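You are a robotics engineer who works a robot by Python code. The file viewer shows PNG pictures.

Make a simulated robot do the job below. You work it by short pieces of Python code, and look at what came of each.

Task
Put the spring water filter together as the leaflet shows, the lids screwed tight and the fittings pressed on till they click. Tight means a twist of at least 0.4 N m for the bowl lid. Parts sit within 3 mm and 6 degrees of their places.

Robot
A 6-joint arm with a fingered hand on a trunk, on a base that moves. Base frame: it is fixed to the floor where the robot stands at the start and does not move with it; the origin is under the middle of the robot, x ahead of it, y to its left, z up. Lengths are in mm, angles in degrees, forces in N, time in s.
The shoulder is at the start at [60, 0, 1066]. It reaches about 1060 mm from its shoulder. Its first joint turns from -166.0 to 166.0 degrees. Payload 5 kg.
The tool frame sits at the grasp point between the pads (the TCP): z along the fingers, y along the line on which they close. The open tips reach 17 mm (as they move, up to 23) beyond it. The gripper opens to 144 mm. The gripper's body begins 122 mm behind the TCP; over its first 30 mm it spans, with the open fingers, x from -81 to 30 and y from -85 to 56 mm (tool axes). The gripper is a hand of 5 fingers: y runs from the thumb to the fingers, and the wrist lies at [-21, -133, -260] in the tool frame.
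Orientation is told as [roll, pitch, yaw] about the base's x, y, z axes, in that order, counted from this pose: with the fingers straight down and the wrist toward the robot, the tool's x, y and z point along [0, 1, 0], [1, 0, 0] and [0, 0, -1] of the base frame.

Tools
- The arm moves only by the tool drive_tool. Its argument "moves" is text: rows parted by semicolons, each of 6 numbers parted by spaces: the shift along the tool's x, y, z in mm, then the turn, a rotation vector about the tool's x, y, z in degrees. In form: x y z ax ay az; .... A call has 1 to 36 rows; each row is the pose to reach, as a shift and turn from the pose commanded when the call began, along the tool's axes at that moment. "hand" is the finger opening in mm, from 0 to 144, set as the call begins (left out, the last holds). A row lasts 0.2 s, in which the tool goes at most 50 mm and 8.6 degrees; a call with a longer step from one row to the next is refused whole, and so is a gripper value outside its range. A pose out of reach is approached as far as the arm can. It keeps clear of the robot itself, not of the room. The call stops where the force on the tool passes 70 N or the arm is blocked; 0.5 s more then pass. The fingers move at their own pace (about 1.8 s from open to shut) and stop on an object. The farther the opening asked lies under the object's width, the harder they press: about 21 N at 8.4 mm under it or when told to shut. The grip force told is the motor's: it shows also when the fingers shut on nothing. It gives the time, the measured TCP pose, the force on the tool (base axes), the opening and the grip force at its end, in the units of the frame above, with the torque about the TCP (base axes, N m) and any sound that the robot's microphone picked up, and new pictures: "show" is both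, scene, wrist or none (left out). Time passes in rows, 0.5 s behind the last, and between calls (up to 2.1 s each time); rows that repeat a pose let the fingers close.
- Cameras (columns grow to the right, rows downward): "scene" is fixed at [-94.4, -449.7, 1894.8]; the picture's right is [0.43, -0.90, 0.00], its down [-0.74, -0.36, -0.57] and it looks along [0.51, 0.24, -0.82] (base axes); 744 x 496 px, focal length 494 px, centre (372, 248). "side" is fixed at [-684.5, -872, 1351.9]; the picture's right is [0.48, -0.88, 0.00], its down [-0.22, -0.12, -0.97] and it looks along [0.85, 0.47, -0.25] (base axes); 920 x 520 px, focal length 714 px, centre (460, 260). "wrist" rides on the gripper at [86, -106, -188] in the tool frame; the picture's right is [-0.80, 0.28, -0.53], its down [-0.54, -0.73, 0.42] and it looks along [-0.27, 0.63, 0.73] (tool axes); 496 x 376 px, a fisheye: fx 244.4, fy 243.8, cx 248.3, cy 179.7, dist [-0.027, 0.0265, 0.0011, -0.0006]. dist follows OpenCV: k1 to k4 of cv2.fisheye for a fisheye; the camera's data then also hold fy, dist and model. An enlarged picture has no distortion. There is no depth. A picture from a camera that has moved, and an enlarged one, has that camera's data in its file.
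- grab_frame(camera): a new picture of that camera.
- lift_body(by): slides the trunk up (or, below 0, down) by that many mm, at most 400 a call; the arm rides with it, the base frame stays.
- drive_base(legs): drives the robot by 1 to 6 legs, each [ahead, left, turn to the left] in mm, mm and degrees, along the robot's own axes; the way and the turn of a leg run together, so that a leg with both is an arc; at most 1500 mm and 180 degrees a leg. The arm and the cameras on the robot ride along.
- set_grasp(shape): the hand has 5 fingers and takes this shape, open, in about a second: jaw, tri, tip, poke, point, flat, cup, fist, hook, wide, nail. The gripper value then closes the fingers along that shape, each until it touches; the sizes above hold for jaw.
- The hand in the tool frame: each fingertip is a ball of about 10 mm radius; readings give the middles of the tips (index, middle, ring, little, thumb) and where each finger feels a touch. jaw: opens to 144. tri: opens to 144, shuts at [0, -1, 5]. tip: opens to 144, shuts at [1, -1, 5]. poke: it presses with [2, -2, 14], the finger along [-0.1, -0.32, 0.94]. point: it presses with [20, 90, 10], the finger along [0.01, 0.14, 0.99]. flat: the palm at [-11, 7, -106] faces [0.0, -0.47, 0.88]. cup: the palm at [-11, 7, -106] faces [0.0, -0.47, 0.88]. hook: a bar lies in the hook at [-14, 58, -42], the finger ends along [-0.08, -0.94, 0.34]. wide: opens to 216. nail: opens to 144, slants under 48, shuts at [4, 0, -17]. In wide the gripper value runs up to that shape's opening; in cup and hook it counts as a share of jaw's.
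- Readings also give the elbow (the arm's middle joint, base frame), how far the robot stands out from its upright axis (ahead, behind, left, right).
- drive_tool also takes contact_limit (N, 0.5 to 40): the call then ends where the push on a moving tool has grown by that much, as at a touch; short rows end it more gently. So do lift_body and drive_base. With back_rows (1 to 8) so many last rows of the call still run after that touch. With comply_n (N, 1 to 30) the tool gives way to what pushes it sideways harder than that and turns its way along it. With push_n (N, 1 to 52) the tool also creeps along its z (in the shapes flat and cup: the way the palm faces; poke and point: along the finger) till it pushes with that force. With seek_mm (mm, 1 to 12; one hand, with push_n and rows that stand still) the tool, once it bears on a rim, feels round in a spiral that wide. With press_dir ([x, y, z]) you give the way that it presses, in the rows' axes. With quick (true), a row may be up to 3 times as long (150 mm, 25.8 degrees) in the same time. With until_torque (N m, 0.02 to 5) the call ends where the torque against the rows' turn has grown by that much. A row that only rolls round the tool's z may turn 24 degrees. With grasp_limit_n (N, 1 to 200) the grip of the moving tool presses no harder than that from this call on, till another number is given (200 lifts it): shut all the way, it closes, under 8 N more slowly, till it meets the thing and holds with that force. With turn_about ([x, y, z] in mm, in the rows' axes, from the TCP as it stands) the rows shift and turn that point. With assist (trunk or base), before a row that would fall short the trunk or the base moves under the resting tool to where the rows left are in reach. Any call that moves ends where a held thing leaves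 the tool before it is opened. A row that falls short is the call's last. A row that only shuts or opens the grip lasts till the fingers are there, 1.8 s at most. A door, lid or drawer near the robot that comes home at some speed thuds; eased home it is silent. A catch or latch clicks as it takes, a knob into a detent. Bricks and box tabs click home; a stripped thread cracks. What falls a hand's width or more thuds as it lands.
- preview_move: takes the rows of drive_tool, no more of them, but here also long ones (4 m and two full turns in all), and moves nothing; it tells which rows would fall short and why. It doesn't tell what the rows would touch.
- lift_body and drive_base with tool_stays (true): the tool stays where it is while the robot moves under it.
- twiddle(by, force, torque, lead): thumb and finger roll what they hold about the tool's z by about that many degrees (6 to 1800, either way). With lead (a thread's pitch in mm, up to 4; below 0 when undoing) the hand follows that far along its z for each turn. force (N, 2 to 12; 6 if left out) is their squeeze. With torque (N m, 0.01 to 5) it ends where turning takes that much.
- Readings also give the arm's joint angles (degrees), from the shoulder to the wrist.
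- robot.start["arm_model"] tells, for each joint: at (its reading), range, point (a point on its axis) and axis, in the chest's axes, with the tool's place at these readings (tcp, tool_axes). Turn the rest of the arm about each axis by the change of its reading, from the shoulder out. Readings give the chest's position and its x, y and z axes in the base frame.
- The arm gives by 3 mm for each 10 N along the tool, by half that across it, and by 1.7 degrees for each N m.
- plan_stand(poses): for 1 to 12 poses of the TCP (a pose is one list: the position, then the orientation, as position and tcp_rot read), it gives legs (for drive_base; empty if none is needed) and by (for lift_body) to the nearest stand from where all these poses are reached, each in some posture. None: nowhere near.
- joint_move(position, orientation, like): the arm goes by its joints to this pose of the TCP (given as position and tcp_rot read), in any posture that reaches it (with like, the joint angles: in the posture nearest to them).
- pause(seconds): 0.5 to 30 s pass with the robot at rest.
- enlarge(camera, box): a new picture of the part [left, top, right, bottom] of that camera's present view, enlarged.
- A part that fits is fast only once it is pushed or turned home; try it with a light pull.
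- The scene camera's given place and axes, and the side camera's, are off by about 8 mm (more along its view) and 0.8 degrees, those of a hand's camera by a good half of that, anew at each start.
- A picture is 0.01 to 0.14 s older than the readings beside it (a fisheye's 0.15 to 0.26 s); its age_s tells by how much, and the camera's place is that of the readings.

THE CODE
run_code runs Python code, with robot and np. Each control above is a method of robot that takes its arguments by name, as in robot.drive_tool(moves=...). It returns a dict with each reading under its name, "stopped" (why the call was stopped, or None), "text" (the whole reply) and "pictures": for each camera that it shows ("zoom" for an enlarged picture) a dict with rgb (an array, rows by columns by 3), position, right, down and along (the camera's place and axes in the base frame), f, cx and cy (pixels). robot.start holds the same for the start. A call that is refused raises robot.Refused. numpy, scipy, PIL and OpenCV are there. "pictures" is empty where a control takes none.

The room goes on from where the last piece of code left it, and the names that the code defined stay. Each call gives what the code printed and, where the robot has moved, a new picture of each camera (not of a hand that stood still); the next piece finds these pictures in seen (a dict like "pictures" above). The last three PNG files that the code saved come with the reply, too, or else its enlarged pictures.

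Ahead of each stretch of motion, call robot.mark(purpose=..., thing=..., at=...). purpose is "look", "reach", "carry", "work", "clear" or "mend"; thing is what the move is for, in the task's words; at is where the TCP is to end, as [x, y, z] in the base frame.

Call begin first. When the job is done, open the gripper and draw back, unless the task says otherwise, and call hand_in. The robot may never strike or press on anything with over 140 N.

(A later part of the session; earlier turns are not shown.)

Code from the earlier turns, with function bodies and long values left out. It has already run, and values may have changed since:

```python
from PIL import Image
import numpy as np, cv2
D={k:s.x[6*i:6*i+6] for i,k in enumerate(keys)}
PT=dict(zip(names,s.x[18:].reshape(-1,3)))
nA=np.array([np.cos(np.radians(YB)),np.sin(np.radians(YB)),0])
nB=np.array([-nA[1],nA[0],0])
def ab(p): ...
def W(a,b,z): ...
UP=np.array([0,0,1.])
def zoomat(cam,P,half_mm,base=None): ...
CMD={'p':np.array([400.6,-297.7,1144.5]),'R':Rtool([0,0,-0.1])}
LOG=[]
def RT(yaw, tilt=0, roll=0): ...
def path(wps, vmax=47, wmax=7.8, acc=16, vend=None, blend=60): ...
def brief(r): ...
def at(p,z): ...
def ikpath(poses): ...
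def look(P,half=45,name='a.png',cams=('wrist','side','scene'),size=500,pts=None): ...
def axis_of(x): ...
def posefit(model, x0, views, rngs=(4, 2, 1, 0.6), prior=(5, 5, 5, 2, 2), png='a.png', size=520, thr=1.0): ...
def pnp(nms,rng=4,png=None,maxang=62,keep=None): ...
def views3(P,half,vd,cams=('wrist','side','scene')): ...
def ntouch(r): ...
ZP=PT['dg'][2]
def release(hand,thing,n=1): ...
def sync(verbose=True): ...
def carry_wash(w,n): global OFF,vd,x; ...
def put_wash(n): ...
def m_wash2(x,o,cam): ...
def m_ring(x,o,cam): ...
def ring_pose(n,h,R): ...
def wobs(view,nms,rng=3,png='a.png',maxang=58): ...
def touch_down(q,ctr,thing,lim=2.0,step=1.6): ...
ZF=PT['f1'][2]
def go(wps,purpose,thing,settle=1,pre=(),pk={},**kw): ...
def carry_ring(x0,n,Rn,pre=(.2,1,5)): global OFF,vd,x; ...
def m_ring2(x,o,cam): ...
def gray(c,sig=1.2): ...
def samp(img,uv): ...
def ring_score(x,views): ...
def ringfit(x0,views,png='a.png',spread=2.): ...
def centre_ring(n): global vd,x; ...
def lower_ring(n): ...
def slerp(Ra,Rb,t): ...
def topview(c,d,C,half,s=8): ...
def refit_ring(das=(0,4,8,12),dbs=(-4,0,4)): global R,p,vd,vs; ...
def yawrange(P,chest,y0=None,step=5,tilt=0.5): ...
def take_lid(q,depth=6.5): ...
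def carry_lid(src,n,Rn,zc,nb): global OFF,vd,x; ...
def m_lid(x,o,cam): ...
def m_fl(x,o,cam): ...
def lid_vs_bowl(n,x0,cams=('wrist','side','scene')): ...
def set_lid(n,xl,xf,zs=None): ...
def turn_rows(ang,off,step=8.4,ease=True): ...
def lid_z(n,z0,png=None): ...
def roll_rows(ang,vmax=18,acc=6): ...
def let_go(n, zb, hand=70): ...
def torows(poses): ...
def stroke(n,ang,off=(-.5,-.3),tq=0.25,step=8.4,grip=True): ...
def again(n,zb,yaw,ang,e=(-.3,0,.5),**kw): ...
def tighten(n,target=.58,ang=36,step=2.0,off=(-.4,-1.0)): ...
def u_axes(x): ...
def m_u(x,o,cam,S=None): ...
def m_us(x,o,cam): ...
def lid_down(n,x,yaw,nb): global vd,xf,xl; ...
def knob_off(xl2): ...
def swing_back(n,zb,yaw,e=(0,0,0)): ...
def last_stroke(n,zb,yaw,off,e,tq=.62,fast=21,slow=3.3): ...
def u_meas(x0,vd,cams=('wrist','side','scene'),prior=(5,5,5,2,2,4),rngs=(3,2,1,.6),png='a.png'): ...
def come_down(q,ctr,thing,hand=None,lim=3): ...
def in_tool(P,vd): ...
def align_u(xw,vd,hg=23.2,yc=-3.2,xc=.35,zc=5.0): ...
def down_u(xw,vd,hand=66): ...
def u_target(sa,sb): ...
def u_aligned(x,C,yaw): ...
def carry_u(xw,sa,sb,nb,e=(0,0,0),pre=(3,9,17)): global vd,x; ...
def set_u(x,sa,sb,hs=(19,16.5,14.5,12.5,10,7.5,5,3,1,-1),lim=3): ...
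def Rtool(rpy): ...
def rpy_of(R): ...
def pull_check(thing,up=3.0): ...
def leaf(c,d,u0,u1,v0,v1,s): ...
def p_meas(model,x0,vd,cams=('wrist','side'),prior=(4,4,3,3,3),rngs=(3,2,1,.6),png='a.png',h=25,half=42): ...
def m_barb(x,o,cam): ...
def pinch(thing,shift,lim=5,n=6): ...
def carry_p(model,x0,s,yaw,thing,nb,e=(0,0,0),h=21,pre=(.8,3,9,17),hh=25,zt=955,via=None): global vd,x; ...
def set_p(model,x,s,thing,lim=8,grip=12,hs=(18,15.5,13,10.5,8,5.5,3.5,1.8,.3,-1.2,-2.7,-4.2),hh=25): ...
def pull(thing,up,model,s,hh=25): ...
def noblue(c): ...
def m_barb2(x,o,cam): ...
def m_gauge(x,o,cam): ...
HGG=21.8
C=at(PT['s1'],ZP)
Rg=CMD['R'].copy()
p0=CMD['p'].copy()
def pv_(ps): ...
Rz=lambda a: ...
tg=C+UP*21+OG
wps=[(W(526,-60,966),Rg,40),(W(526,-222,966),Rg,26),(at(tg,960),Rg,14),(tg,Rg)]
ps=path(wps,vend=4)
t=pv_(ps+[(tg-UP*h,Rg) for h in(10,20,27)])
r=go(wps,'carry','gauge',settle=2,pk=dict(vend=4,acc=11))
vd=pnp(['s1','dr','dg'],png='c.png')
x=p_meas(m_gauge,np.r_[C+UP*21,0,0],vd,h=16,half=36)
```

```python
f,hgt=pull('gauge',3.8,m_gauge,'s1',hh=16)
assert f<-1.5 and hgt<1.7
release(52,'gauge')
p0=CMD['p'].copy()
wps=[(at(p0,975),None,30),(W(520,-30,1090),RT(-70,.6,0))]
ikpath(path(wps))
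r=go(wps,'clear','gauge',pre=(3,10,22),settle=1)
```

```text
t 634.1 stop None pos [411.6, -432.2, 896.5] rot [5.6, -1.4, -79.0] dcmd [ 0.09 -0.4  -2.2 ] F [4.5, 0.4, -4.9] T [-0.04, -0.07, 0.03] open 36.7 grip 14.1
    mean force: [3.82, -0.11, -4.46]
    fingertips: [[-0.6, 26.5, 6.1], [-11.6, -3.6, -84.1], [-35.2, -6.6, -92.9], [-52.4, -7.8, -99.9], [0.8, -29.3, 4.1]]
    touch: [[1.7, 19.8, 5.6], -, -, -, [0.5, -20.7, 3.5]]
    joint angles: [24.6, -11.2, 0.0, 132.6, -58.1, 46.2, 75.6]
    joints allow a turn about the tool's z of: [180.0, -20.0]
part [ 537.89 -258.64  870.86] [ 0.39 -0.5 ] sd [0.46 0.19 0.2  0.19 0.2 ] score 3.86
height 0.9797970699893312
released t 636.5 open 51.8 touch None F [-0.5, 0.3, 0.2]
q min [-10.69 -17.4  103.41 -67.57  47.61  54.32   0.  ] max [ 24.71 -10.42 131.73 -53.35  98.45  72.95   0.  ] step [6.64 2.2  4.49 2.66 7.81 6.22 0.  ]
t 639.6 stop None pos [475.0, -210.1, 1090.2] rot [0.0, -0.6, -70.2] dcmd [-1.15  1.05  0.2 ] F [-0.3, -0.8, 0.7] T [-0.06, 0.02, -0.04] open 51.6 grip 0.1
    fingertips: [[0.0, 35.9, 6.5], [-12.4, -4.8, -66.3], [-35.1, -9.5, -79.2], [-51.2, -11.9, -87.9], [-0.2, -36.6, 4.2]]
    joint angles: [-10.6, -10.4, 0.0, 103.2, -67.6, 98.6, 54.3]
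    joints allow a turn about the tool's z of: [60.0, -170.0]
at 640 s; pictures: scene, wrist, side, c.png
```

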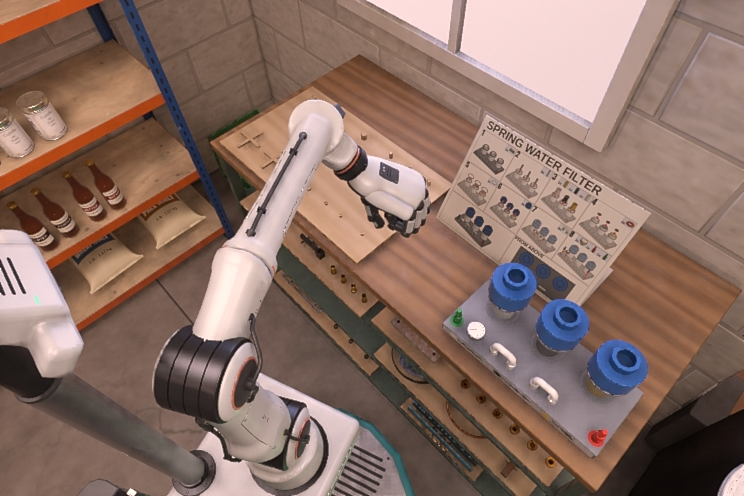

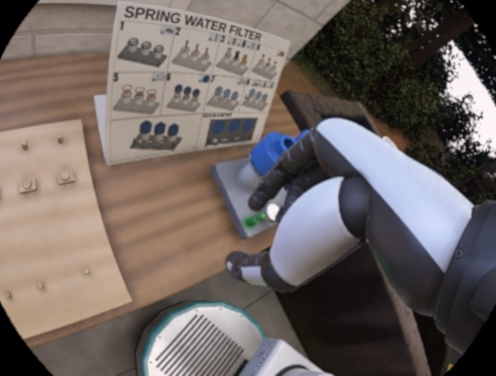

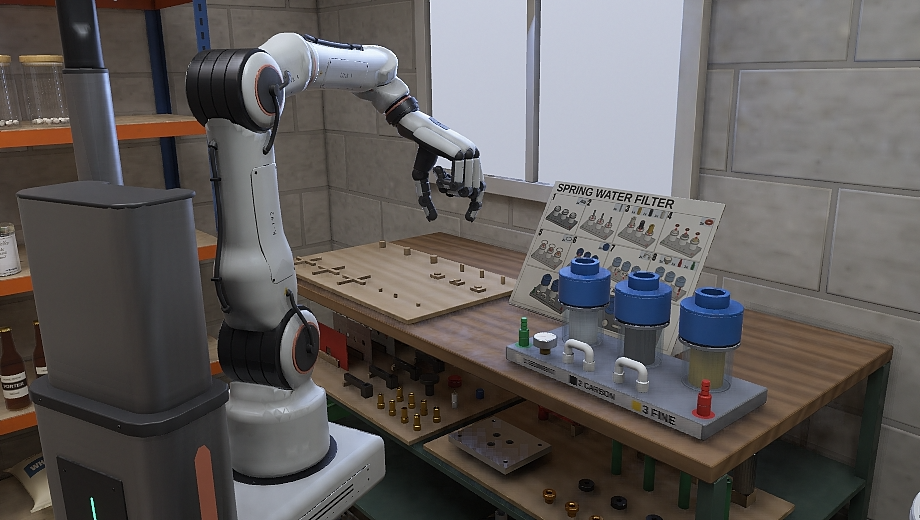

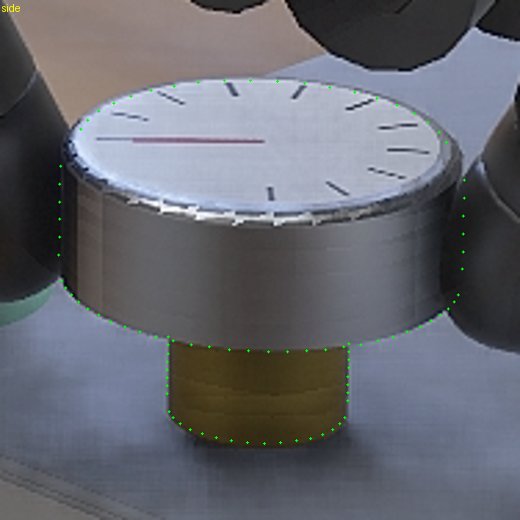

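```python
cams=('side','scene');AB=np.c_[nA,nB,UP]
for n in('f1','f2','f3'):
    vs=views3(at(PT[n],ZF+30),75,0,cams);xx,sd=posefit(m_lid,np.r_[at(PT[n],ZF+4),0,0],vs,rngs=(2,1,.6),png=None);print('lid',n,(xx[:3]-PT[n])@AB,xx[3:])
for sa,sb in(('s2','s3'),('s4','s5')):
    Cc,yw=u_target(sa,sb);xx,sd=posefit(m_u,np.r_[Cc,0,0,yw],views3(Cc+UP*20,48,0,cams),rngs=(2,1,.6),prior=(5,5,5,2,2,4),png=None);print('link',sa,(xx[:3]-Cc)@AB,xx[3:])
for s,m in(('s0',m_barb),('s6',m_barb),('s1',m_gauge)):
    Cc=at(PT[s],ZP);xx,sd=posefit(m,np.r_[Cc,0,0],views3(Cc+UP*20,45,0,cams),rngs=(2,1,.6),png=None);print('fitting',s,(xx[:3]-Cc)@AB,xx[3:])
z=zoomat('scene',at(PT['s1'],ZP+30),40);topview(z,D['scene'],at(PT['s1'],ZP+30),26,10).save('c.png')
z=zoomat('side',W(600,-390,930),150);Image.fromarray(z['rgb']).resize((1380,780)).save('a.png')
z=zoomat('scene',W(640,-350,930),210);Image.fromarray(z['rgb']).resize((1302,868)).save('b.png')
print([ (l[2]['t'],l[2]['heard']) for l in LOG if 'heard' in l[2]])
print(max(np.linalg.norm(l[2]['contact_force']) for l in LOG))
```

```text
lid f1 [-0.07 -0.13  3.98] [-0.13  0.08]
lid f2 [-0.12 -0.02  4.36] [-0.04 -0.4 ]
lid f3 [-0.35 -0.    4.32] [-0.02 -0.23]
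link s2 [-0.2  -0.11  0.46] [0.09 0.26 0.08]
link s4 [-0.24 -0.03  0.58] [-0.04  0.12 -0.22]
fitting s0 [-0.32 -0.18  0.15] [-0.2 -0.1]
fitting s6 [-0.05  0.07  0.18] [-0.06 -0.24]
fitting s1 [0.31 0.3  0.74] [-0.35 -0.87]
[(546.0, 'snap'), (566.9, 'snap'), (589.1, 'snap'), (609.2, 'snap'), (633.3, 'snap')]
15.207235120165665
at 640 s; pictures: c.png, a.png, b.png
```

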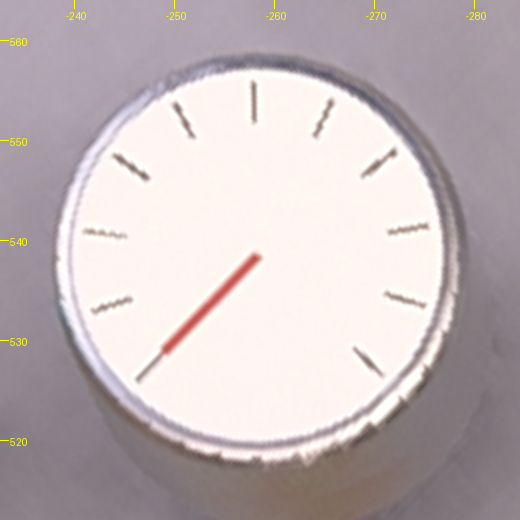

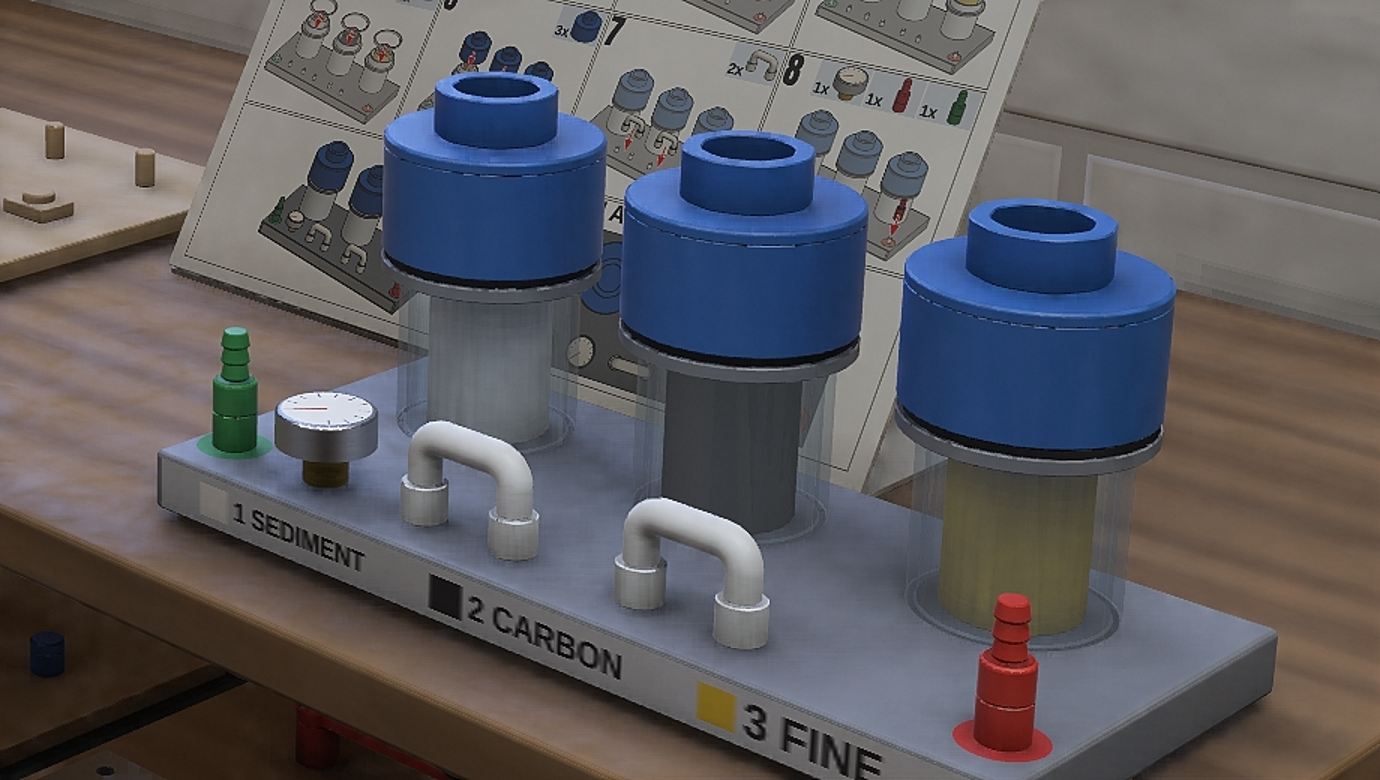

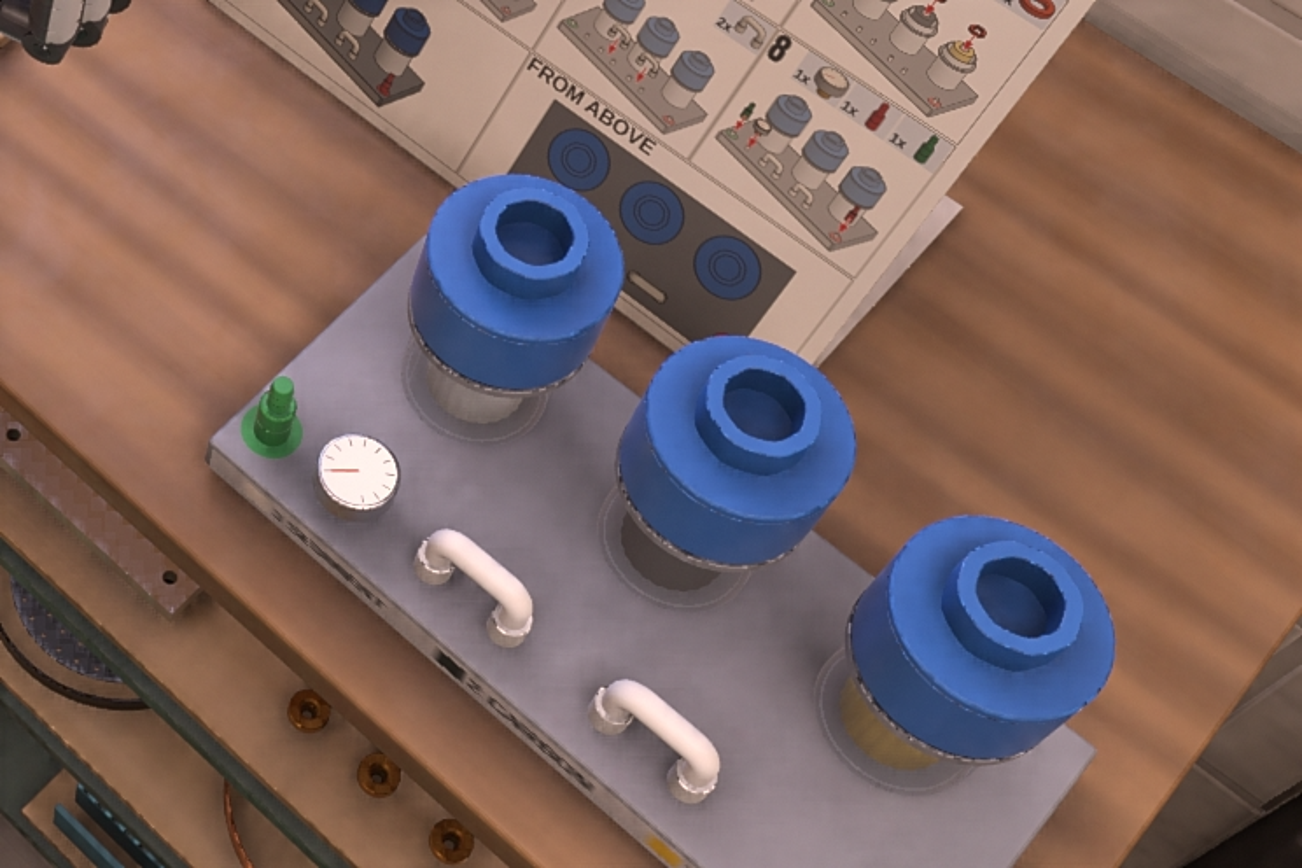

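Request:
hand_in()

```text
Handed in.
```

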